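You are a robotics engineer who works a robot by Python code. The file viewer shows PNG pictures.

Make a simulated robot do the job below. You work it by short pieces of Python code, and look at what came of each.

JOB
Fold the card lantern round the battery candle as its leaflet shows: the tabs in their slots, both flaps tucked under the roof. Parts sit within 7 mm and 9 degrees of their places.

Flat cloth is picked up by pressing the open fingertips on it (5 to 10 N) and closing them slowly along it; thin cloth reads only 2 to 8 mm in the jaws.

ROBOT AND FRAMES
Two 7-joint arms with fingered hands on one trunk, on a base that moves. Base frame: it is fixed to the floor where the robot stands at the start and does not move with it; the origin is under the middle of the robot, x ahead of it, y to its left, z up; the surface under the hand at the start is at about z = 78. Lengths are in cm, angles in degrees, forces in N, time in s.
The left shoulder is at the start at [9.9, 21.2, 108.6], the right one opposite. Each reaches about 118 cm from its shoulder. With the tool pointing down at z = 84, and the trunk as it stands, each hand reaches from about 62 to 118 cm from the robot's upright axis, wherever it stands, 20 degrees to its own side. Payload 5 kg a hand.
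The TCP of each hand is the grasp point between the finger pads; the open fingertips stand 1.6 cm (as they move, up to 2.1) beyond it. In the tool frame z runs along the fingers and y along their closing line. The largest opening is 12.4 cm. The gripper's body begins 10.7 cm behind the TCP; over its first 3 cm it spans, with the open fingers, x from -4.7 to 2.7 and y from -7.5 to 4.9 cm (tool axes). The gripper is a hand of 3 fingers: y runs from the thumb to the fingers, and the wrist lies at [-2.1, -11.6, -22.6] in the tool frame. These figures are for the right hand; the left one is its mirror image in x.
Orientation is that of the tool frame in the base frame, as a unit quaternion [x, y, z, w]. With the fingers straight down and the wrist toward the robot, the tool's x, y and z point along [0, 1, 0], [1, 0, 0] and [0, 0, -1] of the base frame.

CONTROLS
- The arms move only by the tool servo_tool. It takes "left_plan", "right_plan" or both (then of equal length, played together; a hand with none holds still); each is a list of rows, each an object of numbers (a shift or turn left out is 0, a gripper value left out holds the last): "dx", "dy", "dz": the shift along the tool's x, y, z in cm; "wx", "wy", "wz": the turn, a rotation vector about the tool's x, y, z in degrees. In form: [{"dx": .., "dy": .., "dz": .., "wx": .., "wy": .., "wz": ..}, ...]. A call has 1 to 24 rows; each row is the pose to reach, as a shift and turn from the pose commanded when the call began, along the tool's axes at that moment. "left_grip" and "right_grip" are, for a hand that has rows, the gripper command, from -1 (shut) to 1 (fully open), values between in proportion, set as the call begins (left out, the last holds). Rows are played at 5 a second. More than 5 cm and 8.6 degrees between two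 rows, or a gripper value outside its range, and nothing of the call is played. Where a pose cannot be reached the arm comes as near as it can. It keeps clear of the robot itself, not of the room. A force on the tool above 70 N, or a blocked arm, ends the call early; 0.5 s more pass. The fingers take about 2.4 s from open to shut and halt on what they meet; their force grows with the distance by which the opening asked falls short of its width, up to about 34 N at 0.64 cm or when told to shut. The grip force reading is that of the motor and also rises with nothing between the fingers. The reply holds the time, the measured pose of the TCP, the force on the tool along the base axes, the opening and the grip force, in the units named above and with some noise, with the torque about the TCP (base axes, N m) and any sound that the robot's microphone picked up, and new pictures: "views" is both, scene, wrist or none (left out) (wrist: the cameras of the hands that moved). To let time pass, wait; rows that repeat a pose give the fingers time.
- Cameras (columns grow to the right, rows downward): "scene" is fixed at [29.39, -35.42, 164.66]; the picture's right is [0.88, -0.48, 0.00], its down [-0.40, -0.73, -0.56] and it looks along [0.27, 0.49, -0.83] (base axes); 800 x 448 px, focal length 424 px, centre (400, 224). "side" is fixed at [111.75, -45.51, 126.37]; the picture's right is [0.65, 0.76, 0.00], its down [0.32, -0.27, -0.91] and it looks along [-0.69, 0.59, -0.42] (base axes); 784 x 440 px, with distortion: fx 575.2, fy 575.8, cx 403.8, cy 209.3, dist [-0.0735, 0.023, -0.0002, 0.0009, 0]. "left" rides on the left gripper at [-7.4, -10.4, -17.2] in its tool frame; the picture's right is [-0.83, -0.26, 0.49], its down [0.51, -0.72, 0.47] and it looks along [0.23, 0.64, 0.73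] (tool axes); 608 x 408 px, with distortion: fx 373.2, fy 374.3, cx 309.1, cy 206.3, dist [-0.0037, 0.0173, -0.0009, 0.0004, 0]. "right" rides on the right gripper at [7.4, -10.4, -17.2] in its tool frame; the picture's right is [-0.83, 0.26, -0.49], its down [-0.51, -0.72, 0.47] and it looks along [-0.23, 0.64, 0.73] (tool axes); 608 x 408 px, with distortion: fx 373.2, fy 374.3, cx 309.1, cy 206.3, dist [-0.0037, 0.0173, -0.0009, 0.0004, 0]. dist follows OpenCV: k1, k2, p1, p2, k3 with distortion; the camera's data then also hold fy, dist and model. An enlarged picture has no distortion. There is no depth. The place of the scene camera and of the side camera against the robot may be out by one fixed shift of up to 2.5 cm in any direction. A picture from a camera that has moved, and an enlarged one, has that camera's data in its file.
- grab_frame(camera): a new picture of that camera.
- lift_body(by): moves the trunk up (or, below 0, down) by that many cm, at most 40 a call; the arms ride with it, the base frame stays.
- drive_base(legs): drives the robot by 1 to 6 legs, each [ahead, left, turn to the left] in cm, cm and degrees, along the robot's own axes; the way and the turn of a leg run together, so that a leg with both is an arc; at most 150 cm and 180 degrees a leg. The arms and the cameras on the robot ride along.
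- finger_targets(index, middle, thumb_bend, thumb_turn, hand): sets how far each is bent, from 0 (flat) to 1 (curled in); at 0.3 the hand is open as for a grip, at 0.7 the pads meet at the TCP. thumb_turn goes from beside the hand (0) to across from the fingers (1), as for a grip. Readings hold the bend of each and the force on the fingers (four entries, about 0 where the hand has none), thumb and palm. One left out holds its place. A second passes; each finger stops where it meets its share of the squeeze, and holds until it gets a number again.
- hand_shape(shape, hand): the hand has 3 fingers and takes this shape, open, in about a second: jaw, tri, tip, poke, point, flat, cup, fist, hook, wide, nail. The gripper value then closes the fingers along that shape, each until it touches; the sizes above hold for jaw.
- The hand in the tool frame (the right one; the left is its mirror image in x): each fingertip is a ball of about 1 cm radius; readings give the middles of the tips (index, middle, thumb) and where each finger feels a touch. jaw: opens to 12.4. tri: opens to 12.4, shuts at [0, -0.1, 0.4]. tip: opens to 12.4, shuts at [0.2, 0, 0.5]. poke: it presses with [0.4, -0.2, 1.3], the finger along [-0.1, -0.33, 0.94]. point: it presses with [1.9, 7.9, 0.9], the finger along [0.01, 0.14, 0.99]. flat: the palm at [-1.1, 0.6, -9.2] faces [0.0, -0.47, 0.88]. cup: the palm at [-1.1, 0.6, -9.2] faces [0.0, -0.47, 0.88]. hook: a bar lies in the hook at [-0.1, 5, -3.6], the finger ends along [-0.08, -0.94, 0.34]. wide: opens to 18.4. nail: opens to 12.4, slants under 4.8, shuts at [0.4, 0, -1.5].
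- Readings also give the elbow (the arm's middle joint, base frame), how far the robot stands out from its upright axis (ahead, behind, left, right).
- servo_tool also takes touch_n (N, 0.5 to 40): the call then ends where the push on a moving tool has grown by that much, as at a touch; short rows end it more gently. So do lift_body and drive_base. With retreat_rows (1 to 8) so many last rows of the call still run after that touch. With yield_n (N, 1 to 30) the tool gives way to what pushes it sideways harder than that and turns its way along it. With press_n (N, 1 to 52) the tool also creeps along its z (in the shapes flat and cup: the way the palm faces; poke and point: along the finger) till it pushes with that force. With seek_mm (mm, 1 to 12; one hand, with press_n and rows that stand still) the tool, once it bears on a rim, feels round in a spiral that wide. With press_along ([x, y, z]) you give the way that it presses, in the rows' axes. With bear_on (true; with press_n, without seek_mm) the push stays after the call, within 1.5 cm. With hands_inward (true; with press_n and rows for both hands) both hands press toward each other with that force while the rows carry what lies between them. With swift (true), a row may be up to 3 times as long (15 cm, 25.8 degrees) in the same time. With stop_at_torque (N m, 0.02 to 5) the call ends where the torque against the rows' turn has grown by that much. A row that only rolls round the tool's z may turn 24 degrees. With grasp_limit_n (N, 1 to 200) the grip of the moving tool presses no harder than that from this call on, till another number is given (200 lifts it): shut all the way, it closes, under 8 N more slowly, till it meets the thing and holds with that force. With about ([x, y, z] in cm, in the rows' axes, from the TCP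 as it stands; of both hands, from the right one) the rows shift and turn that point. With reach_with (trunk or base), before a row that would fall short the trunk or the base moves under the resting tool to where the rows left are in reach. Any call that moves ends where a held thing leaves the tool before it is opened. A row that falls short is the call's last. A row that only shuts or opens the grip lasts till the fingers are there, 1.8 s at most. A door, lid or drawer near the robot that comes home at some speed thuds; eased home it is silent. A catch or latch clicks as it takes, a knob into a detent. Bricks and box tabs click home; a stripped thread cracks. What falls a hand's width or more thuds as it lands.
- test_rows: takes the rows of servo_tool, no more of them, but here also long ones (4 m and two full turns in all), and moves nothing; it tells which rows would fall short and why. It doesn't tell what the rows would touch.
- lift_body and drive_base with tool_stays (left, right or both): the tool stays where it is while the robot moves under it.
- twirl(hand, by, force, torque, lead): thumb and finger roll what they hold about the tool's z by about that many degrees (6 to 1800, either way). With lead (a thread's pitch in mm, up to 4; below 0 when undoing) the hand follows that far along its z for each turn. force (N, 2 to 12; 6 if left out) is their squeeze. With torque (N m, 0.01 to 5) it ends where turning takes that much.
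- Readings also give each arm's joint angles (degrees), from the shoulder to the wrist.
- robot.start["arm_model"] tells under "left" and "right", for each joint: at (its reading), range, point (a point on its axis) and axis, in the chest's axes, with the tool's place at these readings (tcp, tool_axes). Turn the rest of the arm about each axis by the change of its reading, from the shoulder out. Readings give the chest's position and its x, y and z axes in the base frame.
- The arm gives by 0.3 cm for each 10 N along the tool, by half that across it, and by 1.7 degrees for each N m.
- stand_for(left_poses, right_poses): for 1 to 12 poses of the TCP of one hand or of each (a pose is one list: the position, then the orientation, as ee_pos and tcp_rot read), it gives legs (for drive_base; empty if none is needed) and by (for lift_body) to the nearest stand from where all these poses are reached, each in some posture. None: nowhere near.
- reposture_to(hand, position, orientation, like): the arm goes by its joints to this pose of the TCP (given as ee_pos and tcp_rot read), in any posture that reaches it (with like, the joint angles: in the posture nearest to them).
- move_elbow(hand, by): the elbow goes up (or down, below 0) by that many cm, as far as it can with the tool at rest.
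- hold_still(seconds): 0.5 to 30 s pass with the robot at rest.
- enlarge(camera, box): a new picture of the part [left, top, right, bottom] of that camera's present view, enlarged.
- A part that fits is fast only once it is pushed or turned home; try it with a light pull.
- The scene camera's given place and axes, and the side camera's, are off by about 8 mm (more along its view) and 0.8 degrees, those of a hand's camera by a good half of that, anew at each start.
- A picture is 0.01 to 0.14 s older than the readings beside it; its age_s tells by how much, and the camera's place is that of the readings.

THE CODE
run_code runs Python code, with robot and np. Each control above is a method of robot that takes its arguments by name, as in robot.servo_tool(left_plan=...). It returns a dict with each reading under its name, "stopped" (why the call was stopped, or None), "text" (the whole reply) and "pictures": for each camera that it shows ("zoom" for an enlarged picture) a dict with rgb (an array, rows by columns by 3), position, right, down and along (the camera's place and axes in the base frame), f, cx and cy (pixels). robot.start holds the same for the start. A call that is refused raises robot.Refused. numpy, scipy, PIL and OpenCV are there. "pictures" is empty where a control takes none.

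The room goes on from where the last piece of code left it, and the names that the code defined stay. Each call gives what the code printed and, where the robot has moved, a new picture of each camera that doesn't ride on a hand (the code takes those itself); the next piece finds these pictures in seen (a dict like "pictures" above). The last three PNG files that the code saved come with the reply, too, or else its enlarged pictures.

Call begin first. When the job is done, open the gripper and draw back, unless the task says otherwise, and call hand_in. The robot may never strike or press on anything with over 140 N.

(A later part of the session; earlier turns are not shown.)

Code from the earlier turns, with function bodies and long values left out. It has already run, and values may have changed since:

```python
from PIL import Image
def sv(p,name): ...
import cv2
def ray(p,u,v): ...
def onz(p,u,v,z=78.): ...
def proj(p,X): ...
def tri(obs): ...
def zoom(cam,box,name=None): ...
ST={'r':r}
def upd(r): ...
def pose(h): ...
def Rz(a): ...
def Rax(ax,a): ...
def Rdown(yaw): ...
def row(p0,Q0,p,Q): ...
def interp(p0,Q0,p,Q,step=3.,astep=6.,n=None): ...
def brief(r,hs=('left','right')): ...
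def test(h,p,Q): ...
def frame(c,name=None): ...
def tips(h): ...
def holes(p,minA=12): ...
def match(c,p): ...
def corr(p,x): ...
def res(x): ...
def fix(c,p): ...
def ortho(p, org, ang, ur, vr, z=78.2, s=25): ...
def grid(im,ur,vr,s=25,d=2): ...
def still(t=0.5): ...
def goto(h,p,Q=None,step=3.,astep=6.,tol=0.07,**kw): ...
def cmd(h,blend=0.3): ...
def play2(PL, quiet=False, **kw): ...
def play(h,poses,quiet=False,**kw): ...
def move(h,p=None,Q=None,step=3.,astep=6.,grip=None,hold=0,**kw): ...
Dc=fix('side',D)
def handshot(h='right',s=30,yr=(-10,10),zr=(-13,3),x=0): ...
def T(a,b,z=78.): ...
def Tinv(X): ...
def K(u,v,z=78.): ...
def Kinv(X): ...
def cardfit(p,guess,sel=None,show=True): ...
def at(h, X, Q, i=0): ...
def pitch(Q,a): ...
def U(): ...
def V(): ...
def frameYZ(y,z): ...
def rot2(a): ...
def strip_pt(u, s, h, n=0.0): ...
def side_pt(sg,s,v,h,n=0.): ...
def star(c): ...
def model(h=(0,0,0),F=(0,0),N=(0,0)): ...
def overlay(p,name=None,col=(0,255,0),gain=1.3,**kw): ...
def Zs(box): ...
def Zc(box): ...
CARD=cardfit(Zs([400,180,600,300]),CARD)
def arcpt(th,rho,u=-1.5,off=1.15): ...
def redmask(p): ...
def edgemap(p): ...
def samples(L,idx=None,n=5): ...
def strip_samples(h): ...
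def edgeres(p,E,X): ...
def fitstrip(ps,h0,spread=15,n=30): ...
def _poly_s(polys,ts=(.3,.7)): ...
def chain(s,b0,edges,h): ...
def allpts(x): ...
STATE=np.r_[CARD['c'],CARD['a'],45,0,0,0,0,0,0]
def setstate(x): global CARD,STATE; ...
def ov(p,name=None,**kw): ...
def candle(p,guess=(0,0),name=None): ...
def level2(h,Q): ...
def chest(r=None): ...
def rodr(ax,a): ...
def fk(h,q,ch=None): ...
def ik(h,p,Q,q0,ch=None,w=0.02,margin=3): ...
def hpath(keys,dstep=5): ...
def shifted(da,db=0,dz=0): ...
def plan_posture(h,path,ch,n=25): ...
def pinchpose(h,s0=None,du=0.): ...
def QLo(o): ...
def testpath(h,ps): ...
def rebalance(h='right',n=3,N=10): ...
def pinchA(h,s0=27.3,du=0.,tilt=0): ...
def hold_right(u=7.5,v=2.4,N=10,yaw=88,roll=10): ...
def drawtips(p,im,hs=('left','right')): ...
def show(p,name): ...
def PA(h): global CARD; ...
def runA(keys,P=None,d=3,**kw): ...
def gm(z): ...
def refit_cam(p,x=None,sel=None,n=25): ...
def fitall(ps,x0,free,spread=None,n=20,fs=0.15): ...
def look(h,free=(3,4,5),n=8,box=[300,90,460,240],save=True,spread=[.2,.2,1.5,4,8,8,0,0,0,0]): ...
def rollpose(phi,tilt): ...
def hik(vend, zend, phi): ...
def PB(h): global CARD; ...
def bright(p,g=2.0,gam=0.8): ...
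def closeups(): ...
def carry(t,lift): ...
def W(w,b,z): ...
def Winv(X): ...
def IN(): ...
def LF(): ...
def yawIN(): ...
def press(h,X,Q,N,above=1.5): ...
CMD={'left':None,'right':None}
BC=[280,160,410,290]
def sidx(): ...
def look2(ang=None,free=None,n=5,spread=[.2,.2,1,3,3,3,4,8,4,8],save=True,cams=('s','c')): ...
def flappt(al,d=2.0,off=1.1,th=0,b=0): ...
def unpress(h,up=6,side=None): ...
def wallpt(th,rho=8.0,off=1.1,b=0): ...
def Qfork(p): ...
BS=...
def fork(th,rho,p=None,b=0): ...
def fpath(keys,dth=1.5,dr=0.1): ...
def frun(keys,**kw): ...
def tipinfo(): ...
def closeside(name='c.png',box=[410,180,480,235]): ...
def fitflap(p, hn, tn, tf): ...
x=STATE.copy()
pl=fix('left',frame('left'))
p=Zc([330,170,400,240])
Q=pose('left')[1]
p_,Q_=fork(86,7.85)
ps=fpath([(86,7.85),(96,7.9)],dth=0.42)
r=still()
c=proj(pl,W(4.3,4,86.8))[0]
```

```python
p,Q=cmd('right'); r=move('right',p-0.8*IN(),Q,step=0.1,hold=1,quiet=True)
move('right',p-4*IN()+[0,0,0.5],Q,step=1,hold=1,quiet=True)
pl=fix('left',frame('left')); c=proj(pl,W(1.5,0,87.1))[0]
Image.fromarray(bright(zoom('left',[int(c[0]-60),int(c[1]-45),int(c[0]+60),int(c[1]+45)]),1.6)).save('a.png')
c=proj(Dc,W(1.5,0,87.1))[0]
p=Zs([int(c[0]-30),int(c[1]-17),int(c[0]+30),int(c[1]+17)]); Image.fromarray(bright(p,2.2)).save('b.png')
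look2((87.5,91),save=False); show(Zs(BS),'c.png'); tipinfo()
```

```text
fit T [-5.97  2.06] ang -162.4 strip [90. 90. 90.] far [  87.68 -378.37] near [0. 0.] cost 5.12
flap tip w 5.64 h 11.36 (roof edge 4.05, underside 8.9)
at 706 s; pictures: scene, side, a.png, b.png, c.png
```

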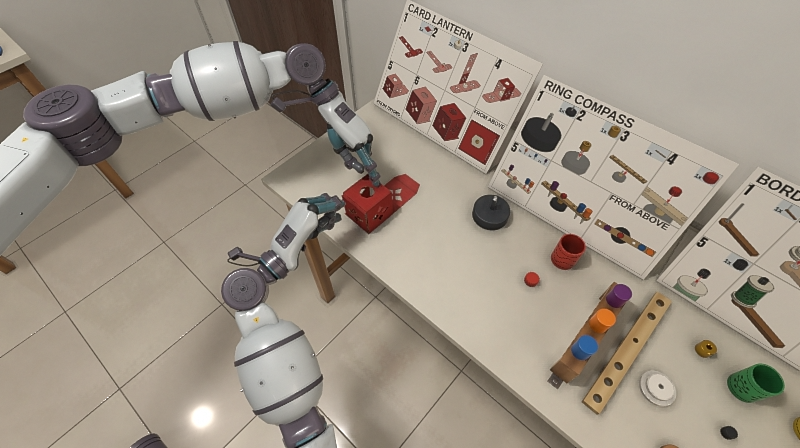

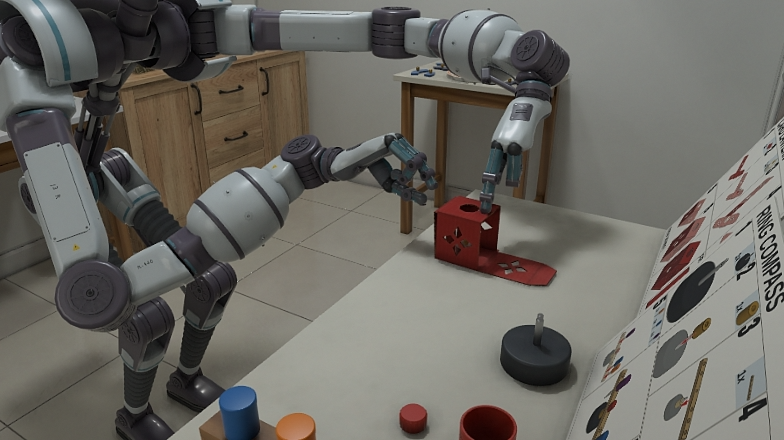

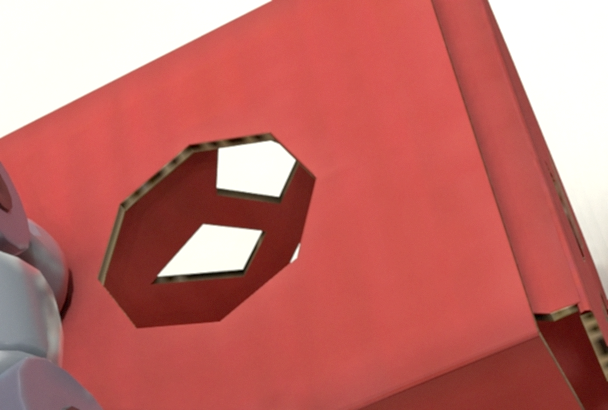

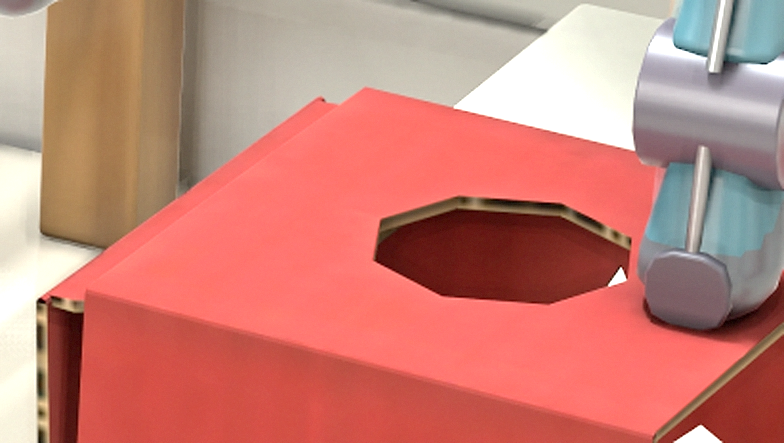

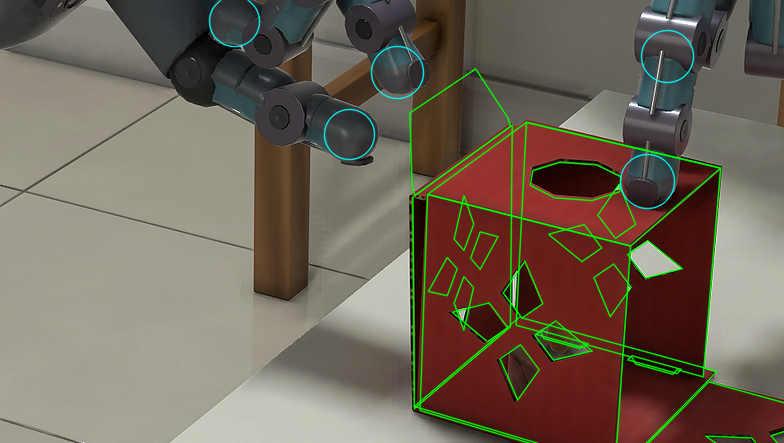

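```python
x=STATE.copy(); x[list(sidx())]=(87.5,91); setstate(x)
p_,Q_=fork(80,7.85); move('right',p_,Q_,step=0.6,hold=1,quiet=True)
r=play('right',fpath([(80,7.85),(90,7.9)],dth=0.6),touch_n=1.5,quiet=True)
Qr=pose('right')[1]
r=move('right',hold=5,press_n=3,press_along=list(Qr.inv().apply(IN())),bear_on=True); print('thumb',Winv(tips('right'))[2])
def gapshot():
    c=proj(pl,W(4.3,4,86.8))[0]
    a=bright(zoom('left',[int(c[0]-36),int(c[1]-26),int(c[0]+36),int(c[1]+26)]),1.6)
    c=proj(Dc,W(4.3,-4,86.8))[0]
    b=bright(zoom('side',[int(c[0]-16),int(c[1]-10),int(c[0]+16),int(c[1]+10)]),1.8)
    return np.vstack([cv2.resize(a,(400,268)),cv2.resize(b,(400,226))])
ims=[]
for db in (0.25,-0.5,0.25):
    p,Q=pose('left')
    r=move('left',p+db*LF(),Q,step=0.06,hold=3,press_n=10,press_along=list(Q.inv().apply([0,0,-1])),bear_on=True,quiet=True)
    Fl=np.array(r.get('left_mean force',r['left_wrist_force'])); print(db,'left F w,b',-Fl@IN(),Fl@LF(),'thumb',Winv(tips('right'))[2],r['right_finger forces'][4],[l for l in r['text'].split('\n') if 'heard' in l]); ims.append(gapshot())
Image.fromarray(np.hstack(ims)).save('a.png')
```

```text
t=712.3 stopped=None
 r pos [46.79 22.35 87.8 ] F [-2.24 -0.51 -0.85] T [-0.01  0.08 -0.01] w 1.47 g 0.1 ff [0.0, 0.0, 0.0, 0.0, 4.0, 0.1]
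  ! left_still pressing with: 14
  ! left_touch: [[-2.21, 8.18, 0.71], -, -]
  ! right_still pressing with: 3
  ! right_touch: [-, -, [0.06, -1.32, 1.07]]
thumb [ 5.61 -0.32 86.07]
0.25 left F w,b -2.1918425178088228 -2.6471732805250086 thumb [ 5.6  -0.31 86.06] 2.7 []
-0.5 left F w,b -1.8667827651222337 -0.49811856805644666 thumb [ 5.65 -0.28 86.04] 2.1 []
0.25 left F w,b -1.2789689926035184 0.79008753689622 thumb [ 5.57 -0.27 86.03] 2.3 []
at 719 s; pictures: scene, side, a.png
```

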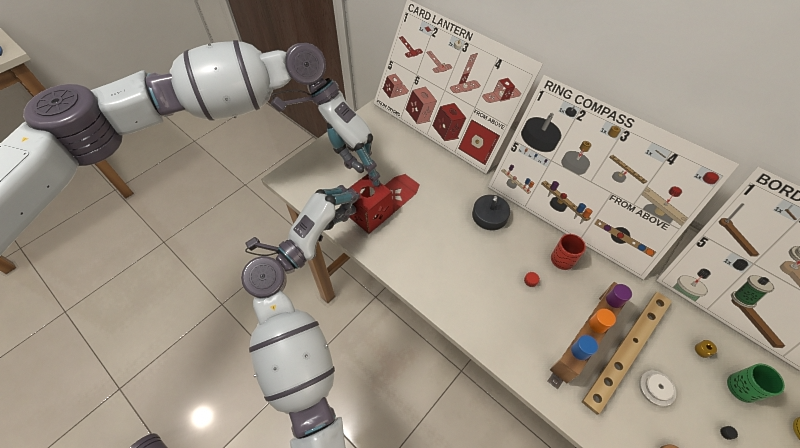

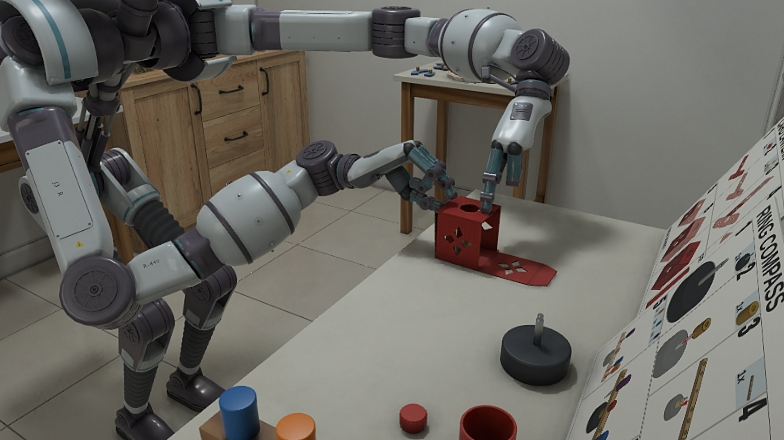

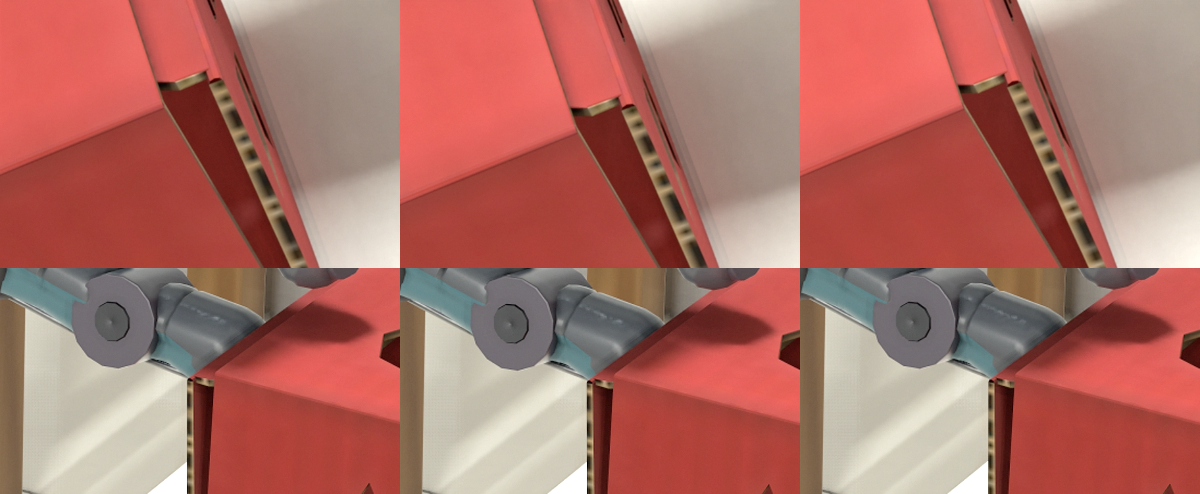

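```python
Q=pose('left')[1]; r=move('left',hold=4,press_n=14,press_along=list(Q.inv().apply([0,0,-1])),bear_on=True,quiet=True)
ims=[]
for N in (5.5,8):
    Qr=pose('right')[1]
    r=move('right',hold=7,press_n=N,press_along=list(Qr.inv().apply(IN())),bear_on=True,quiet=True)
    print(N,'thumb',Winv(tips('right'))[2],r['right_finger forces'][4],r['right_mean force'],[l for l in r['text'].split('\n') if 'heard' in l]); ims.append(gapshot())
    if 'heard' in r['text']: break
p,Q=pose('right'); CMD['right']=None
r=move('right',p-1.0*IN(),Q,step=0.07,hold=1,quiet=True); ims.append(gapshot())
Image.fromarray(np.hstack(ims)).save('a.png')
```

```text
5.5 thumb [ 5.48 -0.26 86.02] 4.7 [-3.51, -1.63, -0.14] []
8 thumb [ 5.43 -0.26 86.08] 7.1 [-6.05, -2.26, 0.68] []
at 728 s; pictures: scene, side, a.png
```

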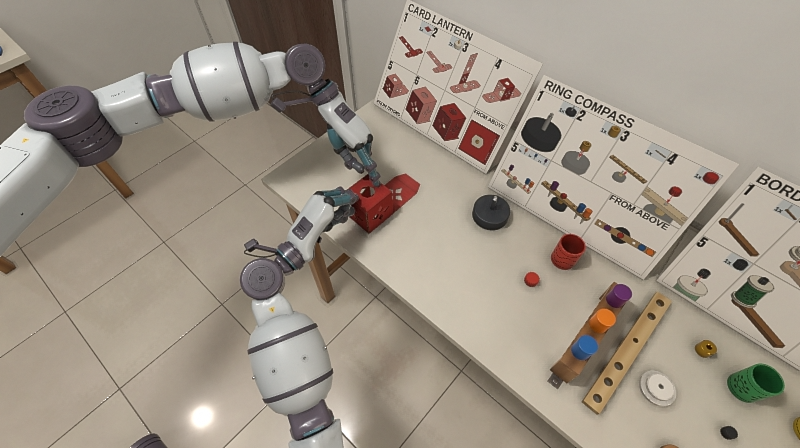

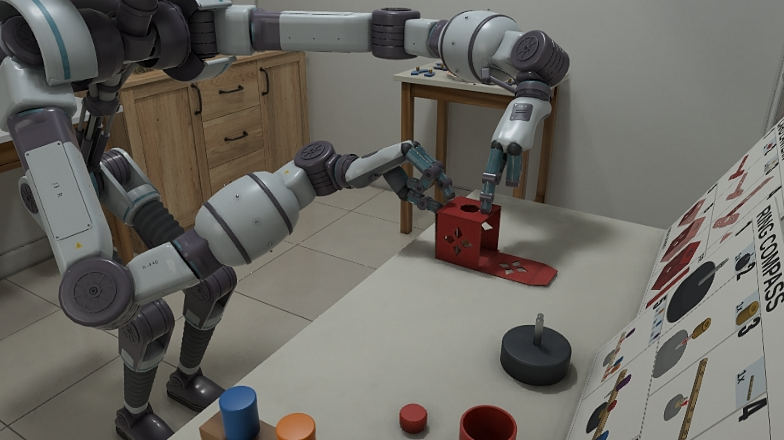

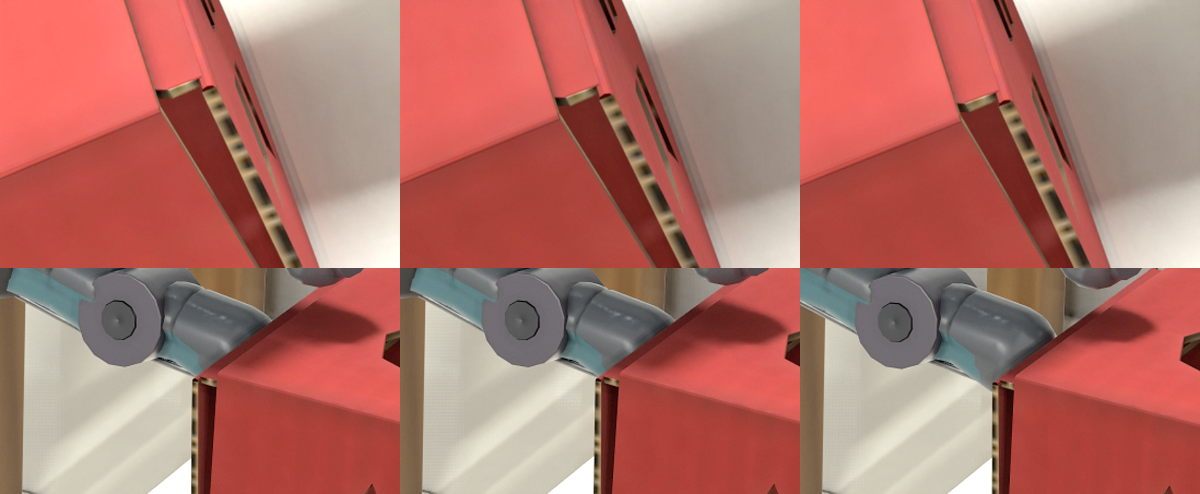

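```python
r=still(0.5); print(r['text'])
print(Winv(tips('right')))
p=closeside('c.png'); q=Zc(BC); Image.fromarray(bright(q,1.3)).save('b.png')
f=robot.grab_frame(camera='scene'); Image.fromarray(f['pictures']['scene']['rgb']).save('a.png')
```

```text
time_s: 728.3
left_ee_pos: [52.1, 32.7, 87.68]
left_tcp_rot: [0.968, 0.249, 0.001, 0.014]
left_wrist_force: [1.5, -0.3, 14.6]
left_mean force: [1.26, 0.56, 14.21]
left_still pressing with: 14
left_torque: [-1.19, -0.32, 0.16]
left_gripper_width: 0.03
left_grip_force: 0.0
left_shape: point
left_bend: [0.28, 1.0, 0.99, 0.86]
left_finger forces: [14.5, 0.0, 0.0, 0.0, 0.0, 0.0]
left_fingertips: [[-1.88, 7.68, -0.06], [1.37, -0.87, -7.0], [-2.32, 3.68, -3.32]]
left_touch: [[-2.2, 8.16, 0.71], -, -]
left_joint angles: [124.4, 31.5, -88.9, 59.5, 121.5, -68.1, -58.9]
left_elbow: [4.05, 47.72, 109.71]
right_ee_pos: [46.37, 22.21, 87.63]
right_tcp_rot: [0.513, 0.699, 0.4, 0.296]
right_wrist_force: [0.6, -0.4, 0.4]
right_mean force: [0.06, -0.23, -0.15]
right_torque: [0.01, 0.01, -0.01]
right_gripper_width: 1.61
right_grip_force: 0.0
right_shape: tip
right_bend: [0.64, 0.93, 0.65, 1.0]
right_finger forces: [0.0, 0.0, 0.1, 0.0, 0.0, 0.0]
right_fingertips: [[0.2, 1.69, 0.52], [-1.37, -0.39, -5.62], [0.0, -1.77, 0.37]]
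right_joint angles: [71.6, 17.5, -54.7, 109.7, -44.5, -66.5, 67.4]
right_elbow: [16.51, -28.48, 74.04]
trunk travel left (down, up): [-29.2, 27.2]
robot x, y, heading: [-31.1, -10.26, 19.5]
stands out: [98.5, 29.6, 51.0, 41.3]
chest position: [-23.39, -8.04, 111.55]
chest axes: [[0.7701, 0.2712, -0.5774], [-0.3321, 0.9432, 0.0001], [0.5447, 0.1917, 0.8164]]
[[ 4.17 -0.06 88.83]
 [10.53 -1.6  90.13]
 [ 6.04 -0.27 85.92]]
at 728 s; pictures: scene, side, c.png, b.png, a.png
```

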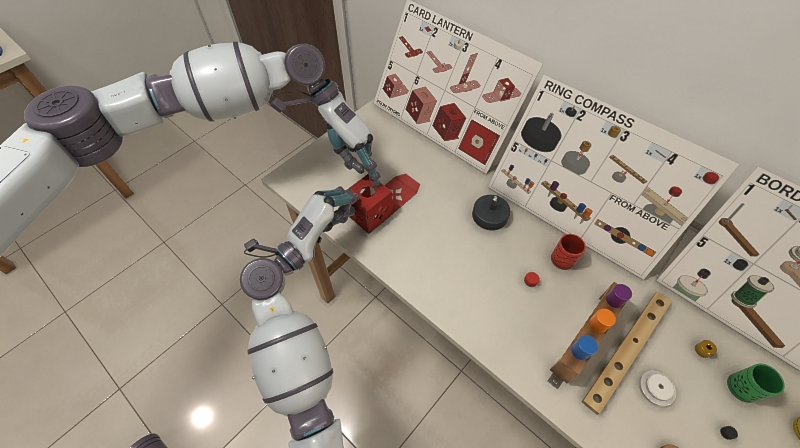

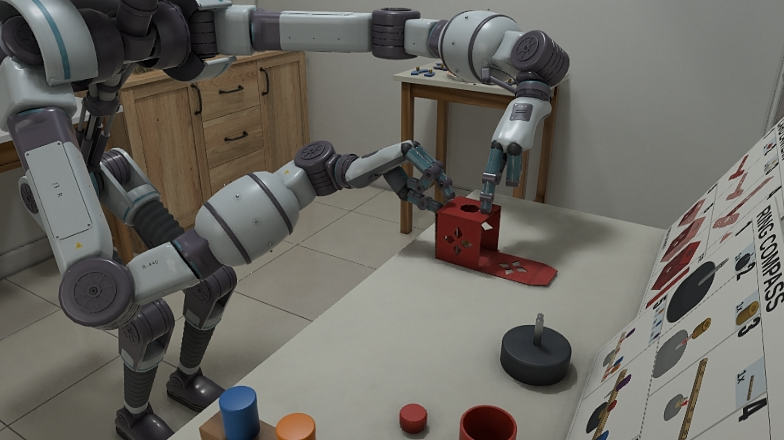

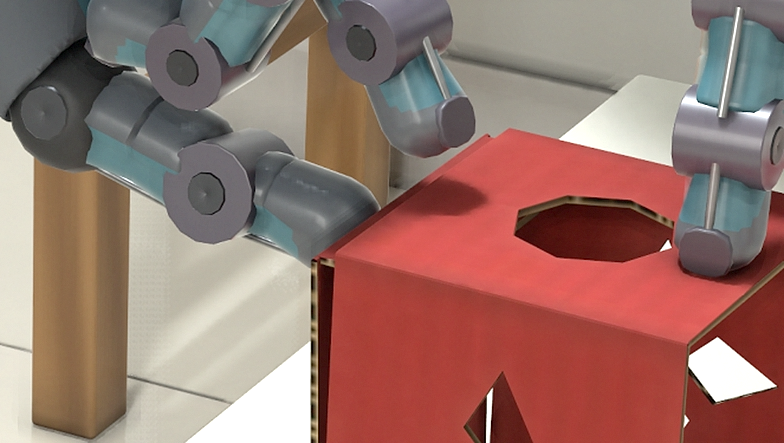

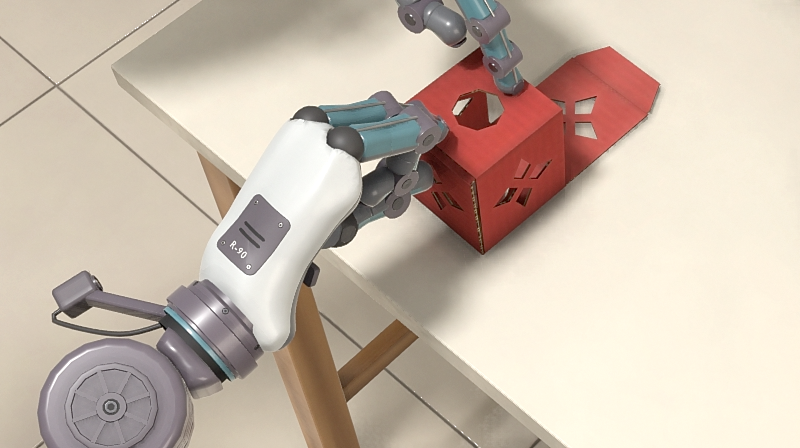

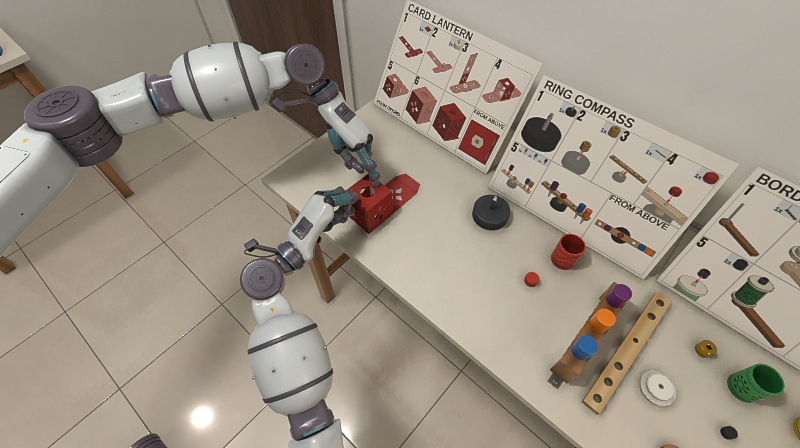

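```python
g0=gapshot()
p,Q=pose('right'); CMD['right']=None
r=move('right',p+IN()*1.2,Q,step=0.1,touch_n=3,quiet=True); print(r['stopped'],Winv(tips('right'))[2])
for N in (7,9,10.5):
    r=move('right',hold=8,press_n=N,press_along=list(pose('right')[1].inv().apply(IN())),bear_on=True,quiet=True)
    print(N,r.get('right_mean force'),r['right_finger forces'],Winv(tips('right'))[2],'L',Winv(tips('left'))[0],r.get('left_mean force'),[l for l in r['text'].split('\n') if 'heard' in l or 'sound' in l])
g1=gapshot()
p,Q=pose('right'); CMD['right']=None
move('right',p-IN()*1.3,Q,step=0.1,quiet=True); still(1)
g2=gapshot()
Image.fromarray(np.hstack([g0,g1,g2])).save('a.png'); closeside('c.png')
```

```text
stopped in row 10 (right hand): the force on the tool changed by as much as was asked; the commanded pose now lies on the row's line, as far along as the tool got [ 5.47 -0.4  86.05]
7 [-5.02, -1.66, 0.12] [0.0, 0.0, 0.0, 0.1, 6.1, 0.0] [ 5.32 -0.24 86.02] L [-2.87 -0.11 87.85] [2.58, 0.83, 14.2] []
9 [-7.19, -2.84, 0.41] [0.1, 0.1, 0.0, 0.0, 8.4, 0.0] [ 5.37 -0.37 86.09] L [-2.91 -0.03 87.81] [3.69, 1.21, 13.95] []
10.5 [-7.99, -3.11, 0.58] [0.0, 0.0, 0.0, 0.1, 8.5, 0.1] [ 4.84 -0.26 86.03] L [-2.93 -0.03 87.86] [4.86, 1.17, 13.98] []
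at 741 s; pictures: scene, side, a.png, c.png
```

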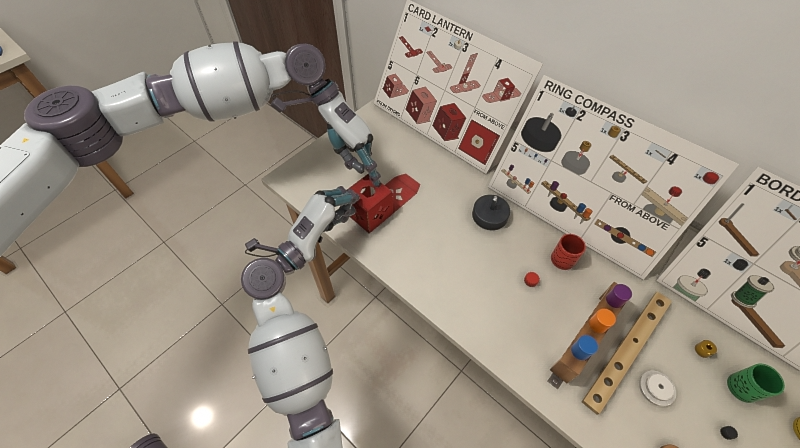

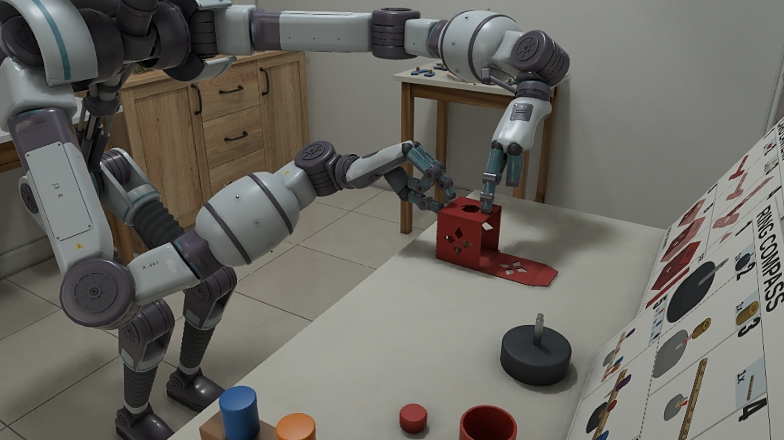

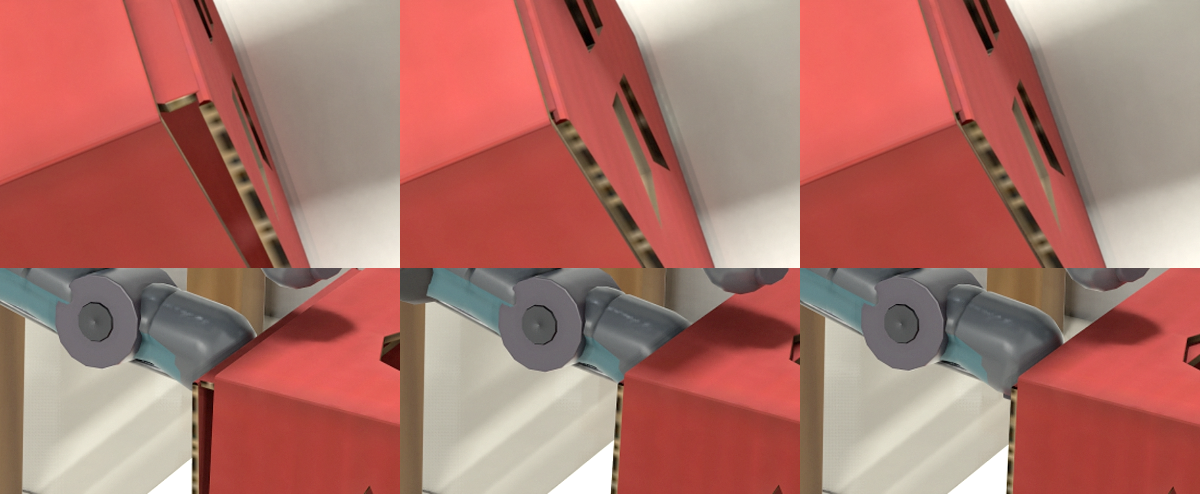

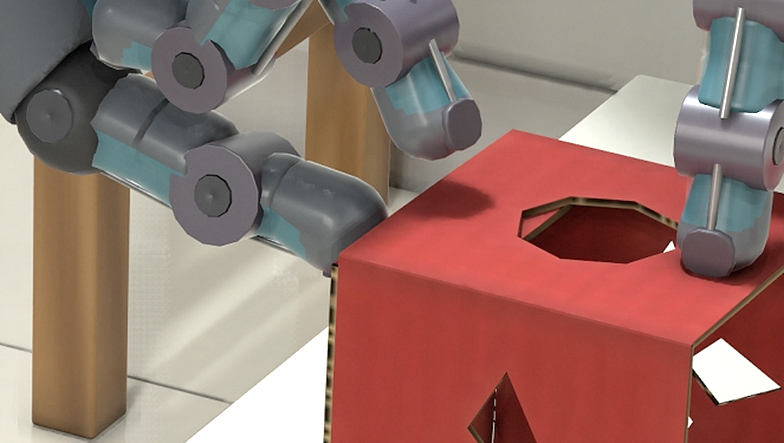

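```python
p,Q=pose('right')
move('right',p-IN()*9+[0,0,3],Q,step=1.5,quiet=True)
unpress('left',up=10)
pl0,Ql0=pose('left')
print(Tinv(pl0),Tinv(pose('right')[0]))
move('left',T(-10,52,106),Ql0,step=3)
x=STATE.copy(); x[6]=91.5; setstate(x)
ps=look2(free=(0,1,2),n=4)
closeside('c.png')
```

```text
[-2.52  9.76 96.81] [-20.13   2.24  90.77]
t=752.2 stopped=None
 l pos [ 31.52  69.62 106.5 ] F [ 0.5 -1.   0.2] T [ 0.   -0.01  0.02] w 11.89 g 0.1 ff [0.0, 0.0, 0.0, 0.0, 0.0, 0.0]
fit T [-5.9   2.47] ang -162.3 strip [90. 90. 90.] far [91.5 91. ] near [0. 0.] cost 4.97
at 752 s; pictures: scene, side, a.png, b.png, c.png
```

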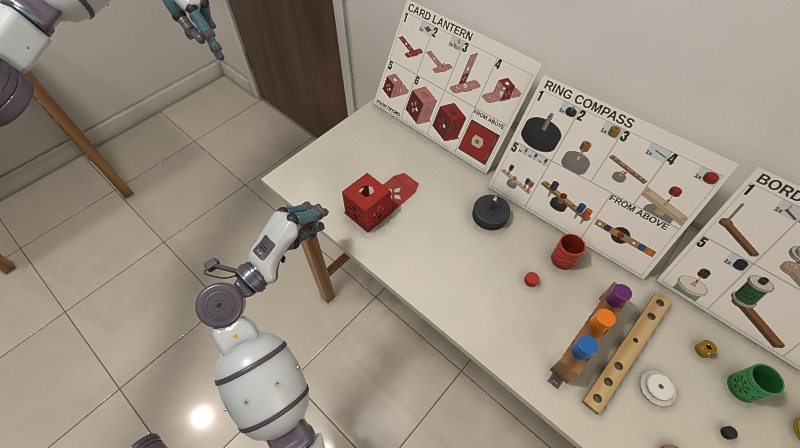

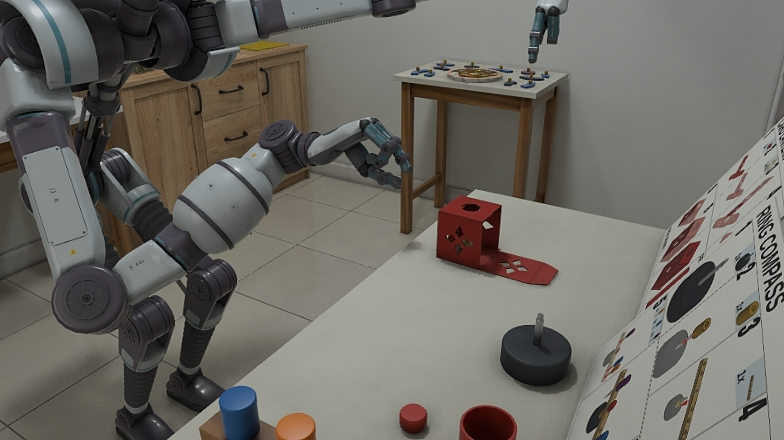

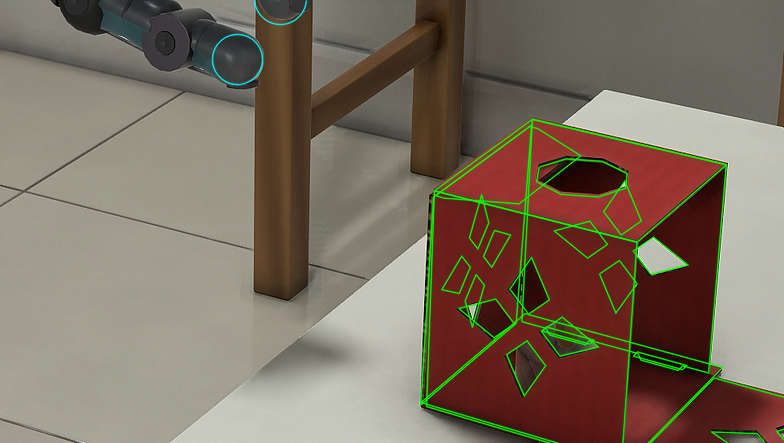

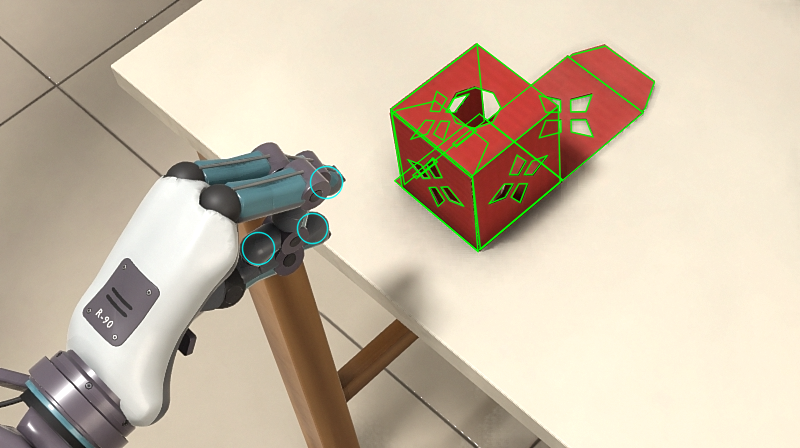

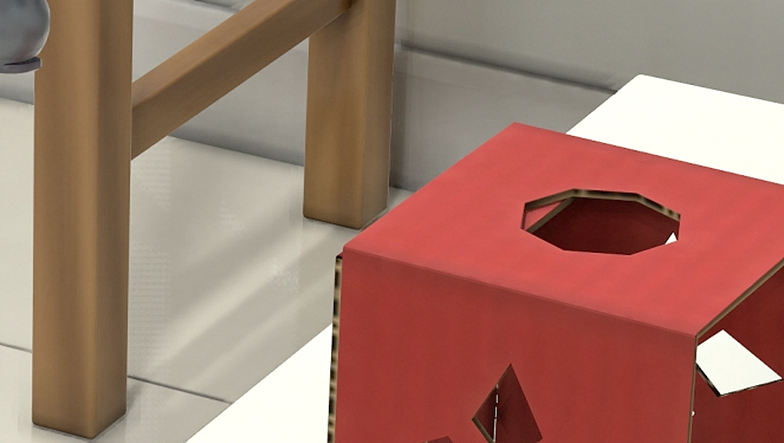

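```python
p,Q=pose('right')
move('right',T(-20,0,100),Q,step=2,quiet=True)
r=upd(robot.hand_shape(shape='tri',hand='right'))
move('right',T(-14,0,102),Rdown(20),step=2,astep=6)
C=K(0,0,86.5)
a0=CARD['a']+90
ps=[(C+[0,0,8],Rdown(y)) for y in (20,-10,-40,a0)]+[(C,Rdown(y)) for y in np.linspace(a0,109.3,10)]
print(testpath('right',ps))
print(ST['r']['right_joint angles'])
```

```text
t=757.5 stopped=None
 r pos [ 44.66  19.53 101.92] F [-0.5  0.1 -0.3] T [-0.03  0.06  0.01] w 11.74 g 0.0 ff [0.0, 0.0, 0.0, 0.0, 0.1, 0.1]
every row is in reach
[104.9, 13.3, -44.2, 98.4, 34.1, -111.3, 48.9]
at 758 s; pictures: scene, side
```

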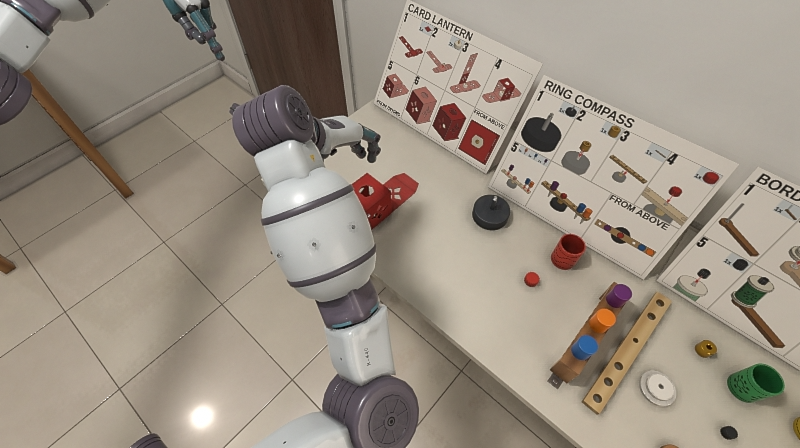

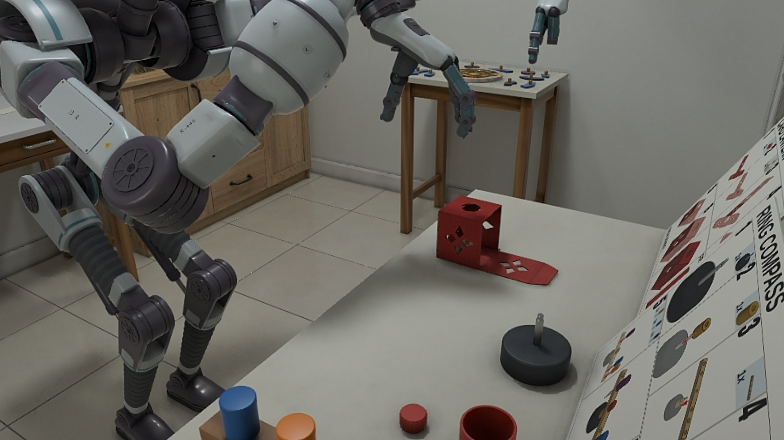

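```python
move('right',C+[0,0,9],Rdown(20),step=2,quiet=True)
ys=np.linspace(20,a0,24)
r=play('right',[(C+[0,0,9],Rdown(y)) for y in ys[1:]]+[(C+[0,0,9],Rdown(a0))])
print(r['right_joint angles'],r['right_elbow'],(pose('right')[1]*Rdown(a0).inv()).as_rotvec(degrees=True))
print(testpath('right',[(C,Rdown(y)) for y in np.linspace(a0,109.3,20)]))
```

```text
t=766.5 stopped=None
 r pos [51.52 24.44 95.56] F [ 0.4 -0.1  0.2] T [-0.02  0.   -0.02] w 11.74 g 0.1 ff [0.1, 0.0, 0.0, 0.0, 0.0, 0.0]
[135.8, -4.1, -102.8, 47.3, 82.3, -115.5, 136.4] [26.93, -5.28, 118.8] [ 0.41 -0.4   0.06]
right hand would fall short: row 20 (row 20: joint 3, 6 at its end (1 is at the shoulder); short by 0.2 cm and 146.0 degrees; another posture of the arm reaches the last pose; with reach_with the robot looks for a place from which the rows are in reach)
at 767 s; pictures: scene, side
```

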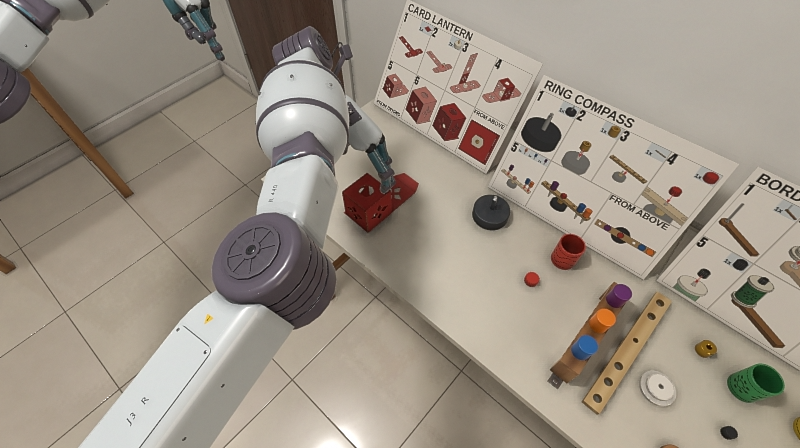

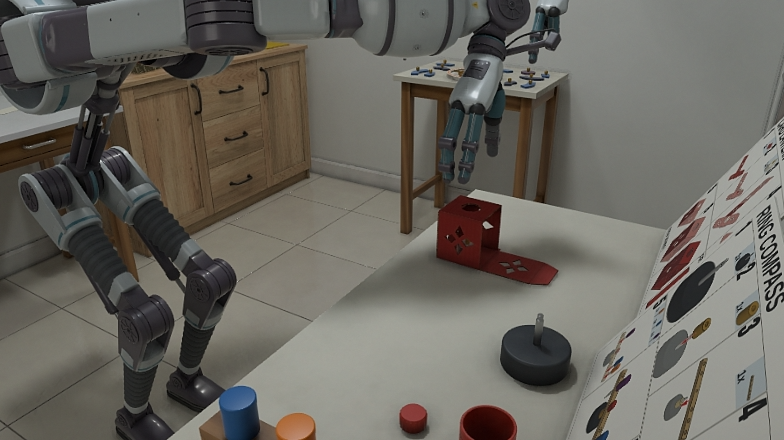

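```python
print(testpath('right',[(C,Rdown(y)) for y in np.linspace(a0,106,20)]))
r=move('right',C+[0,0,2.5],Rdown(a0),step=1.0,touch_n=2,hold=2,quiet=True); print(r['stopped'],Kinv(tips('right')))
r=move('right',C,Rdown(a0),step=0.5,touch_n=2,hold=3,quiet=True); print(r['stopped'],Kinv(tips('right')))
for g in (0.6,0.52):
    r=move('right',hold=4,grip=g,grasp_limit_n=5,quiet=True); print(g,r['right_gripper_width'],r['right_finger forces'],Kinv(tips('right')).ravel())
show(Zs([400,140,520,275]),'a.png')
```

```text
every row is in reach
None [[-1.3   6.67 88.45]
 [ 1.22  6.99 88.46]
 [-0.08 -7.29 88.78]]
None [[-1.24  6.78 86.03]
 [ 1.28  7.1  86.04]
 [-0.03 -7.18 86.36]]
0.6 9.9 [0.0, 0.1, 0.0, 0.0, 0.0, 0.0] [-1.2   5.96 86.07  1.32  5.95 86.02  0.01 -5.98 86.12]
0.52 9.42 [0.0, 0.0, 0.0, 0.0, 0.1, 0.0] [-1.21  5.73 86.12  1.32  5.77 86.11 -0.02 -5.77 86.13]
at 777 s; pictures: scene, side, a.png
```

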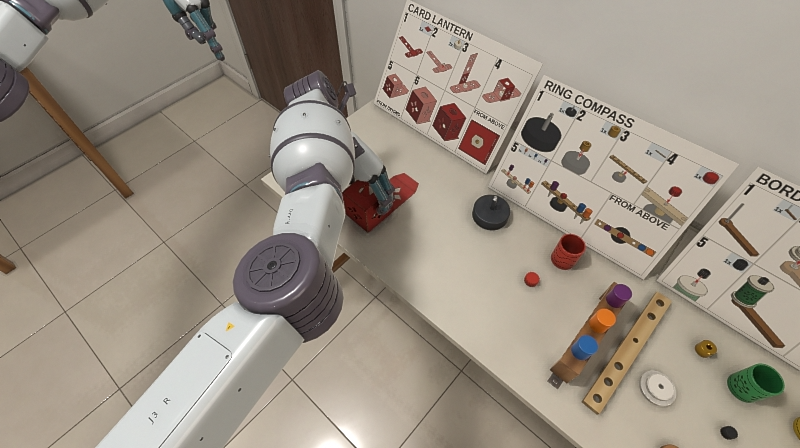

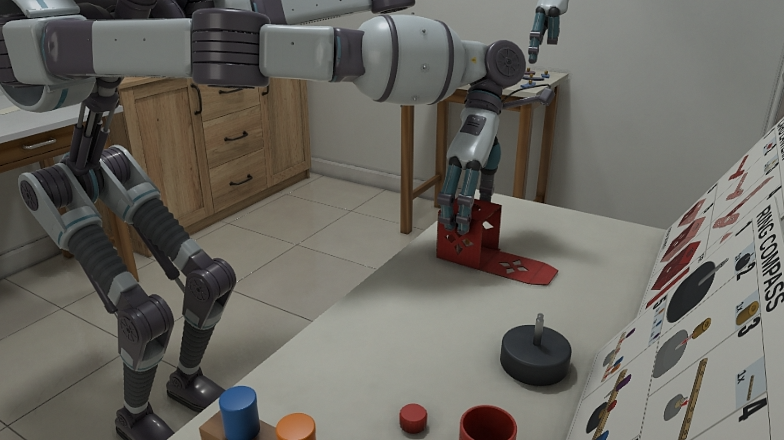

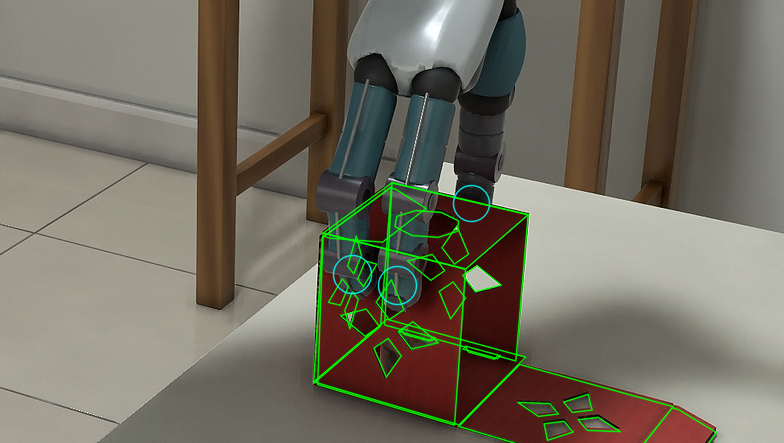

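```python
for g in (0.42,0.33,0.24):
    r=move('right',hold=4,grip=g,grasp_limit_n=5,quiet=True); print(g,r['right_gripper_width'],r['right_finger forces'],r.get('right_mean force'))
C1=C+[0,0,0.45]
r=move('right',C1,Rdown(a0),step=0.08,hold=2,quiet=True); print(r['right_finger forces'],r.get('right_mean force'))
def ease(y0,y1,n): 
    s=np.linspace(0,1,n+1)[1:]; s=s*s*(3-2*s); return y0+(y1-y0)*s
r=play('right',[(C1,Rdown(y)) for y in ease(a0,a0+60,23)]+[(C1,Rdown(a0+60))]); print(r['right_joint angles'])
r=play('right',[(C1,Rdown(y)) for y in ease(a0+60,a0+120,23)]+[(C1,Rdown(a0+120))]); print(r['right_joint angles'])
Image.fromarray(bright(Zs([380,150,520,290]),1.5)).save('a.png')
```

```text
0.42 8.82 [0.1, 0.0, 0.0, 0.0, 0.1, 0.0] [0.29, -0.26, -0.1]
0.33 8.24 [0.1, 0.0, 0.0, 0.1, 0.0, 0.1] [0.06, -0.09, 0.06]
0.24 7.81 [2.1, 2.5, 0.0, 0.0, 4.7, 0.1] [0.15, -0.23, -0.09]
[2.4, 2.4, 0.0, 0.1, 4.7, 0.1] [-0.02, 0.09, 0.2]
t=787.4 stopped=None
 r pos [51.49 24.55 87.02] F [-0.2  0.2 -0.2] T [-0.02  0.   -0.04] w 7.76 g 3.6 ff [1.9, 1.8, 0.0, 0.0, 3.9, 0.0]
  ! right_touch: [[1.19, 4.06, 0.46], [-1.17, 4.08, 0.42], [-0.01, -4.02, 0.34]]
[132.1, 12.2, -103.3, 78.7, 62.6, -86.1, 101.3]
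t=792.3 stopped=None
 r pos [51.39 24.49 86.8 ] F [-0.2 -0.1 -0.4] T [0.03 0.02 0.02] w 7.76 g 3.1 ff [1.8, 2.1, 0.0, 0.0, 4.0, 0.0]
  ! right_touch: [[1.24, 4.13, 0.54], [-1.24, 4.11, 0.47], [-0.11, -4.08, 0.17]]
[129.5, 23.8, -99.8, 83.4, 72.5, -52.3, 39.9]
at 792 s; pictures: scene, side, a.png
```

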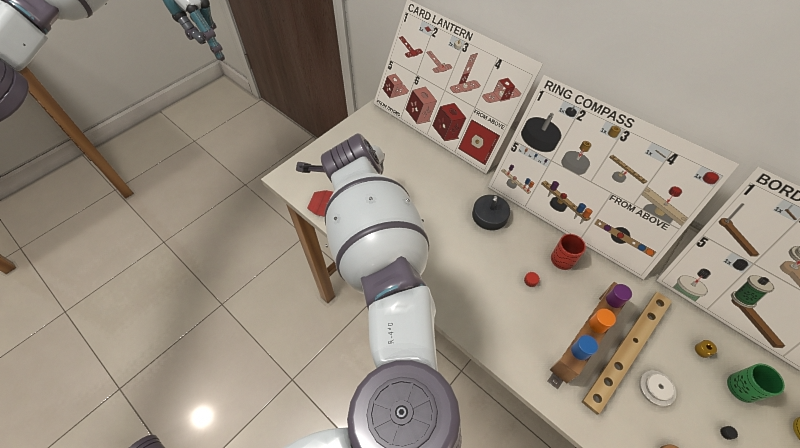

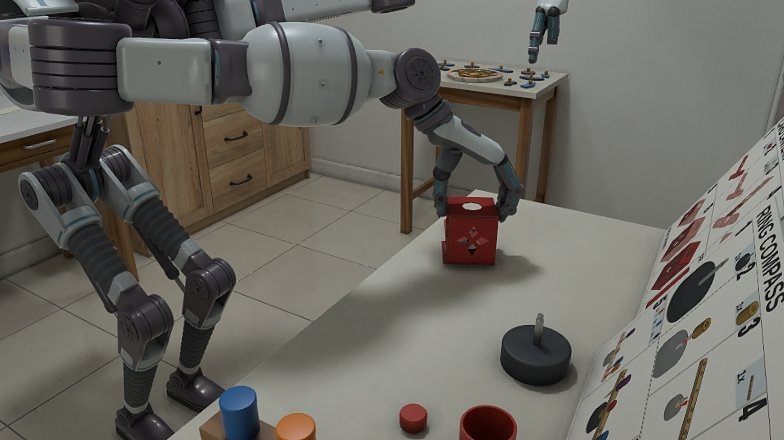

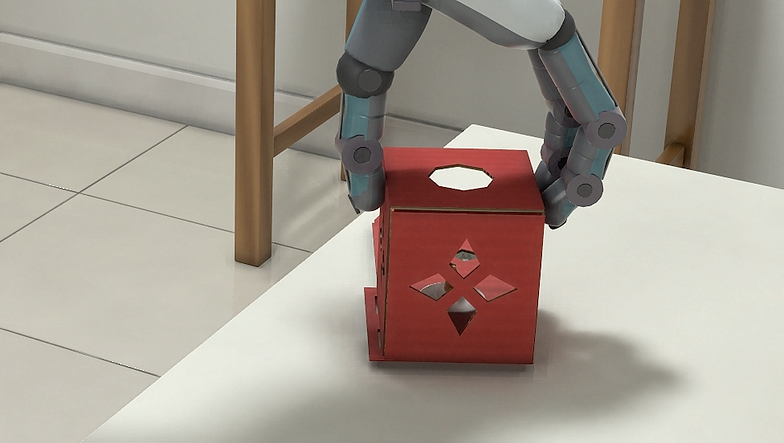

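```python
C2=T(-6.1,2.3,C1[2])
ys=ease(a0+120,109.3,23); ss=ease(0,1,23)
r=play('right',[(C1+(C2-C1)*s,Rdown(y)) for y,s in zip(ys,ss)]+[(C2,Rdown(109.3))]); print(r['right_joint angles'])
r=move('right',C2-[0,0,0.9],Rdown(109.3),step=0.06,touch_n=1.5,quiet=True); print(r['stopped'],pose('right')[0])
for g in (0.36,0.5,0.8):
    r=move('right',hold=4,grip=g,quiet=True); print(g,r['right_gripper_width'],r['right_finger forces'])
p,Q=pose('right')
move('right',p+[0,0,8],Rdown(109.3),step=1,quiet=True)
x=STATE.copy(); x[:2]=C2[:2]; x[2]=19.3; setstate(x); SG=-1
move('right',T(-20,-6,101),Rdown(60),step=2,astep=5)
ps=look2(free=(0,1,2),n=6)
```

```text
t=797.4 stopped=None
 r pos [51.29 24.26 86.78] F [ 0.9 -0.7 -0.2] T [ 0.    0.01 -0.02] w 7.74 g 3.0 ff [1.5, 1.0, 0.0, 0.0, 2.7, 0.1]
  ! right_touch: [[1.25, 4.0, 0.55], [-1.18, 3.97, 0.55], [-0.02, -4.17, 0.29]]
[119.9, 18.3, -83.4, 60.2, 112.8, -68.0, -53.4]
stopped in row 11 (right hand): the force on the tool changed by as much as was asked; the commanded pose now lies on the row's line, as far along as the tool got [51.37 24.33 86.4 ]
0.36 8.3 [0.0, 0.0, 0.0, 0.0, 0.0, 0.1]
0.5 9.06 [0.1, 0.0, 0.0, 0.0, 0.0, 0.1]
0.8 11.01 [0.0, 0.1, 0.0, 0.0, 0.0, 0.1]
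t=809.6 stopped=None
 r pos [ 40.83  11.97 101.02] F [-0.3  0.6 -0.7] T [0.   0.03 0.  ] w 11.01 g 0.1 ff [0.0, 0.0, 0.0, 0.0, 0.1, 0.0]
fit T [-5.66  2.31] ang 18.5 strip [90. 90. 90.] far [91.5 91. ] near [0. 0.] cost 5.38
at 810 s; pictures: scene, side, a.png, b.png
```

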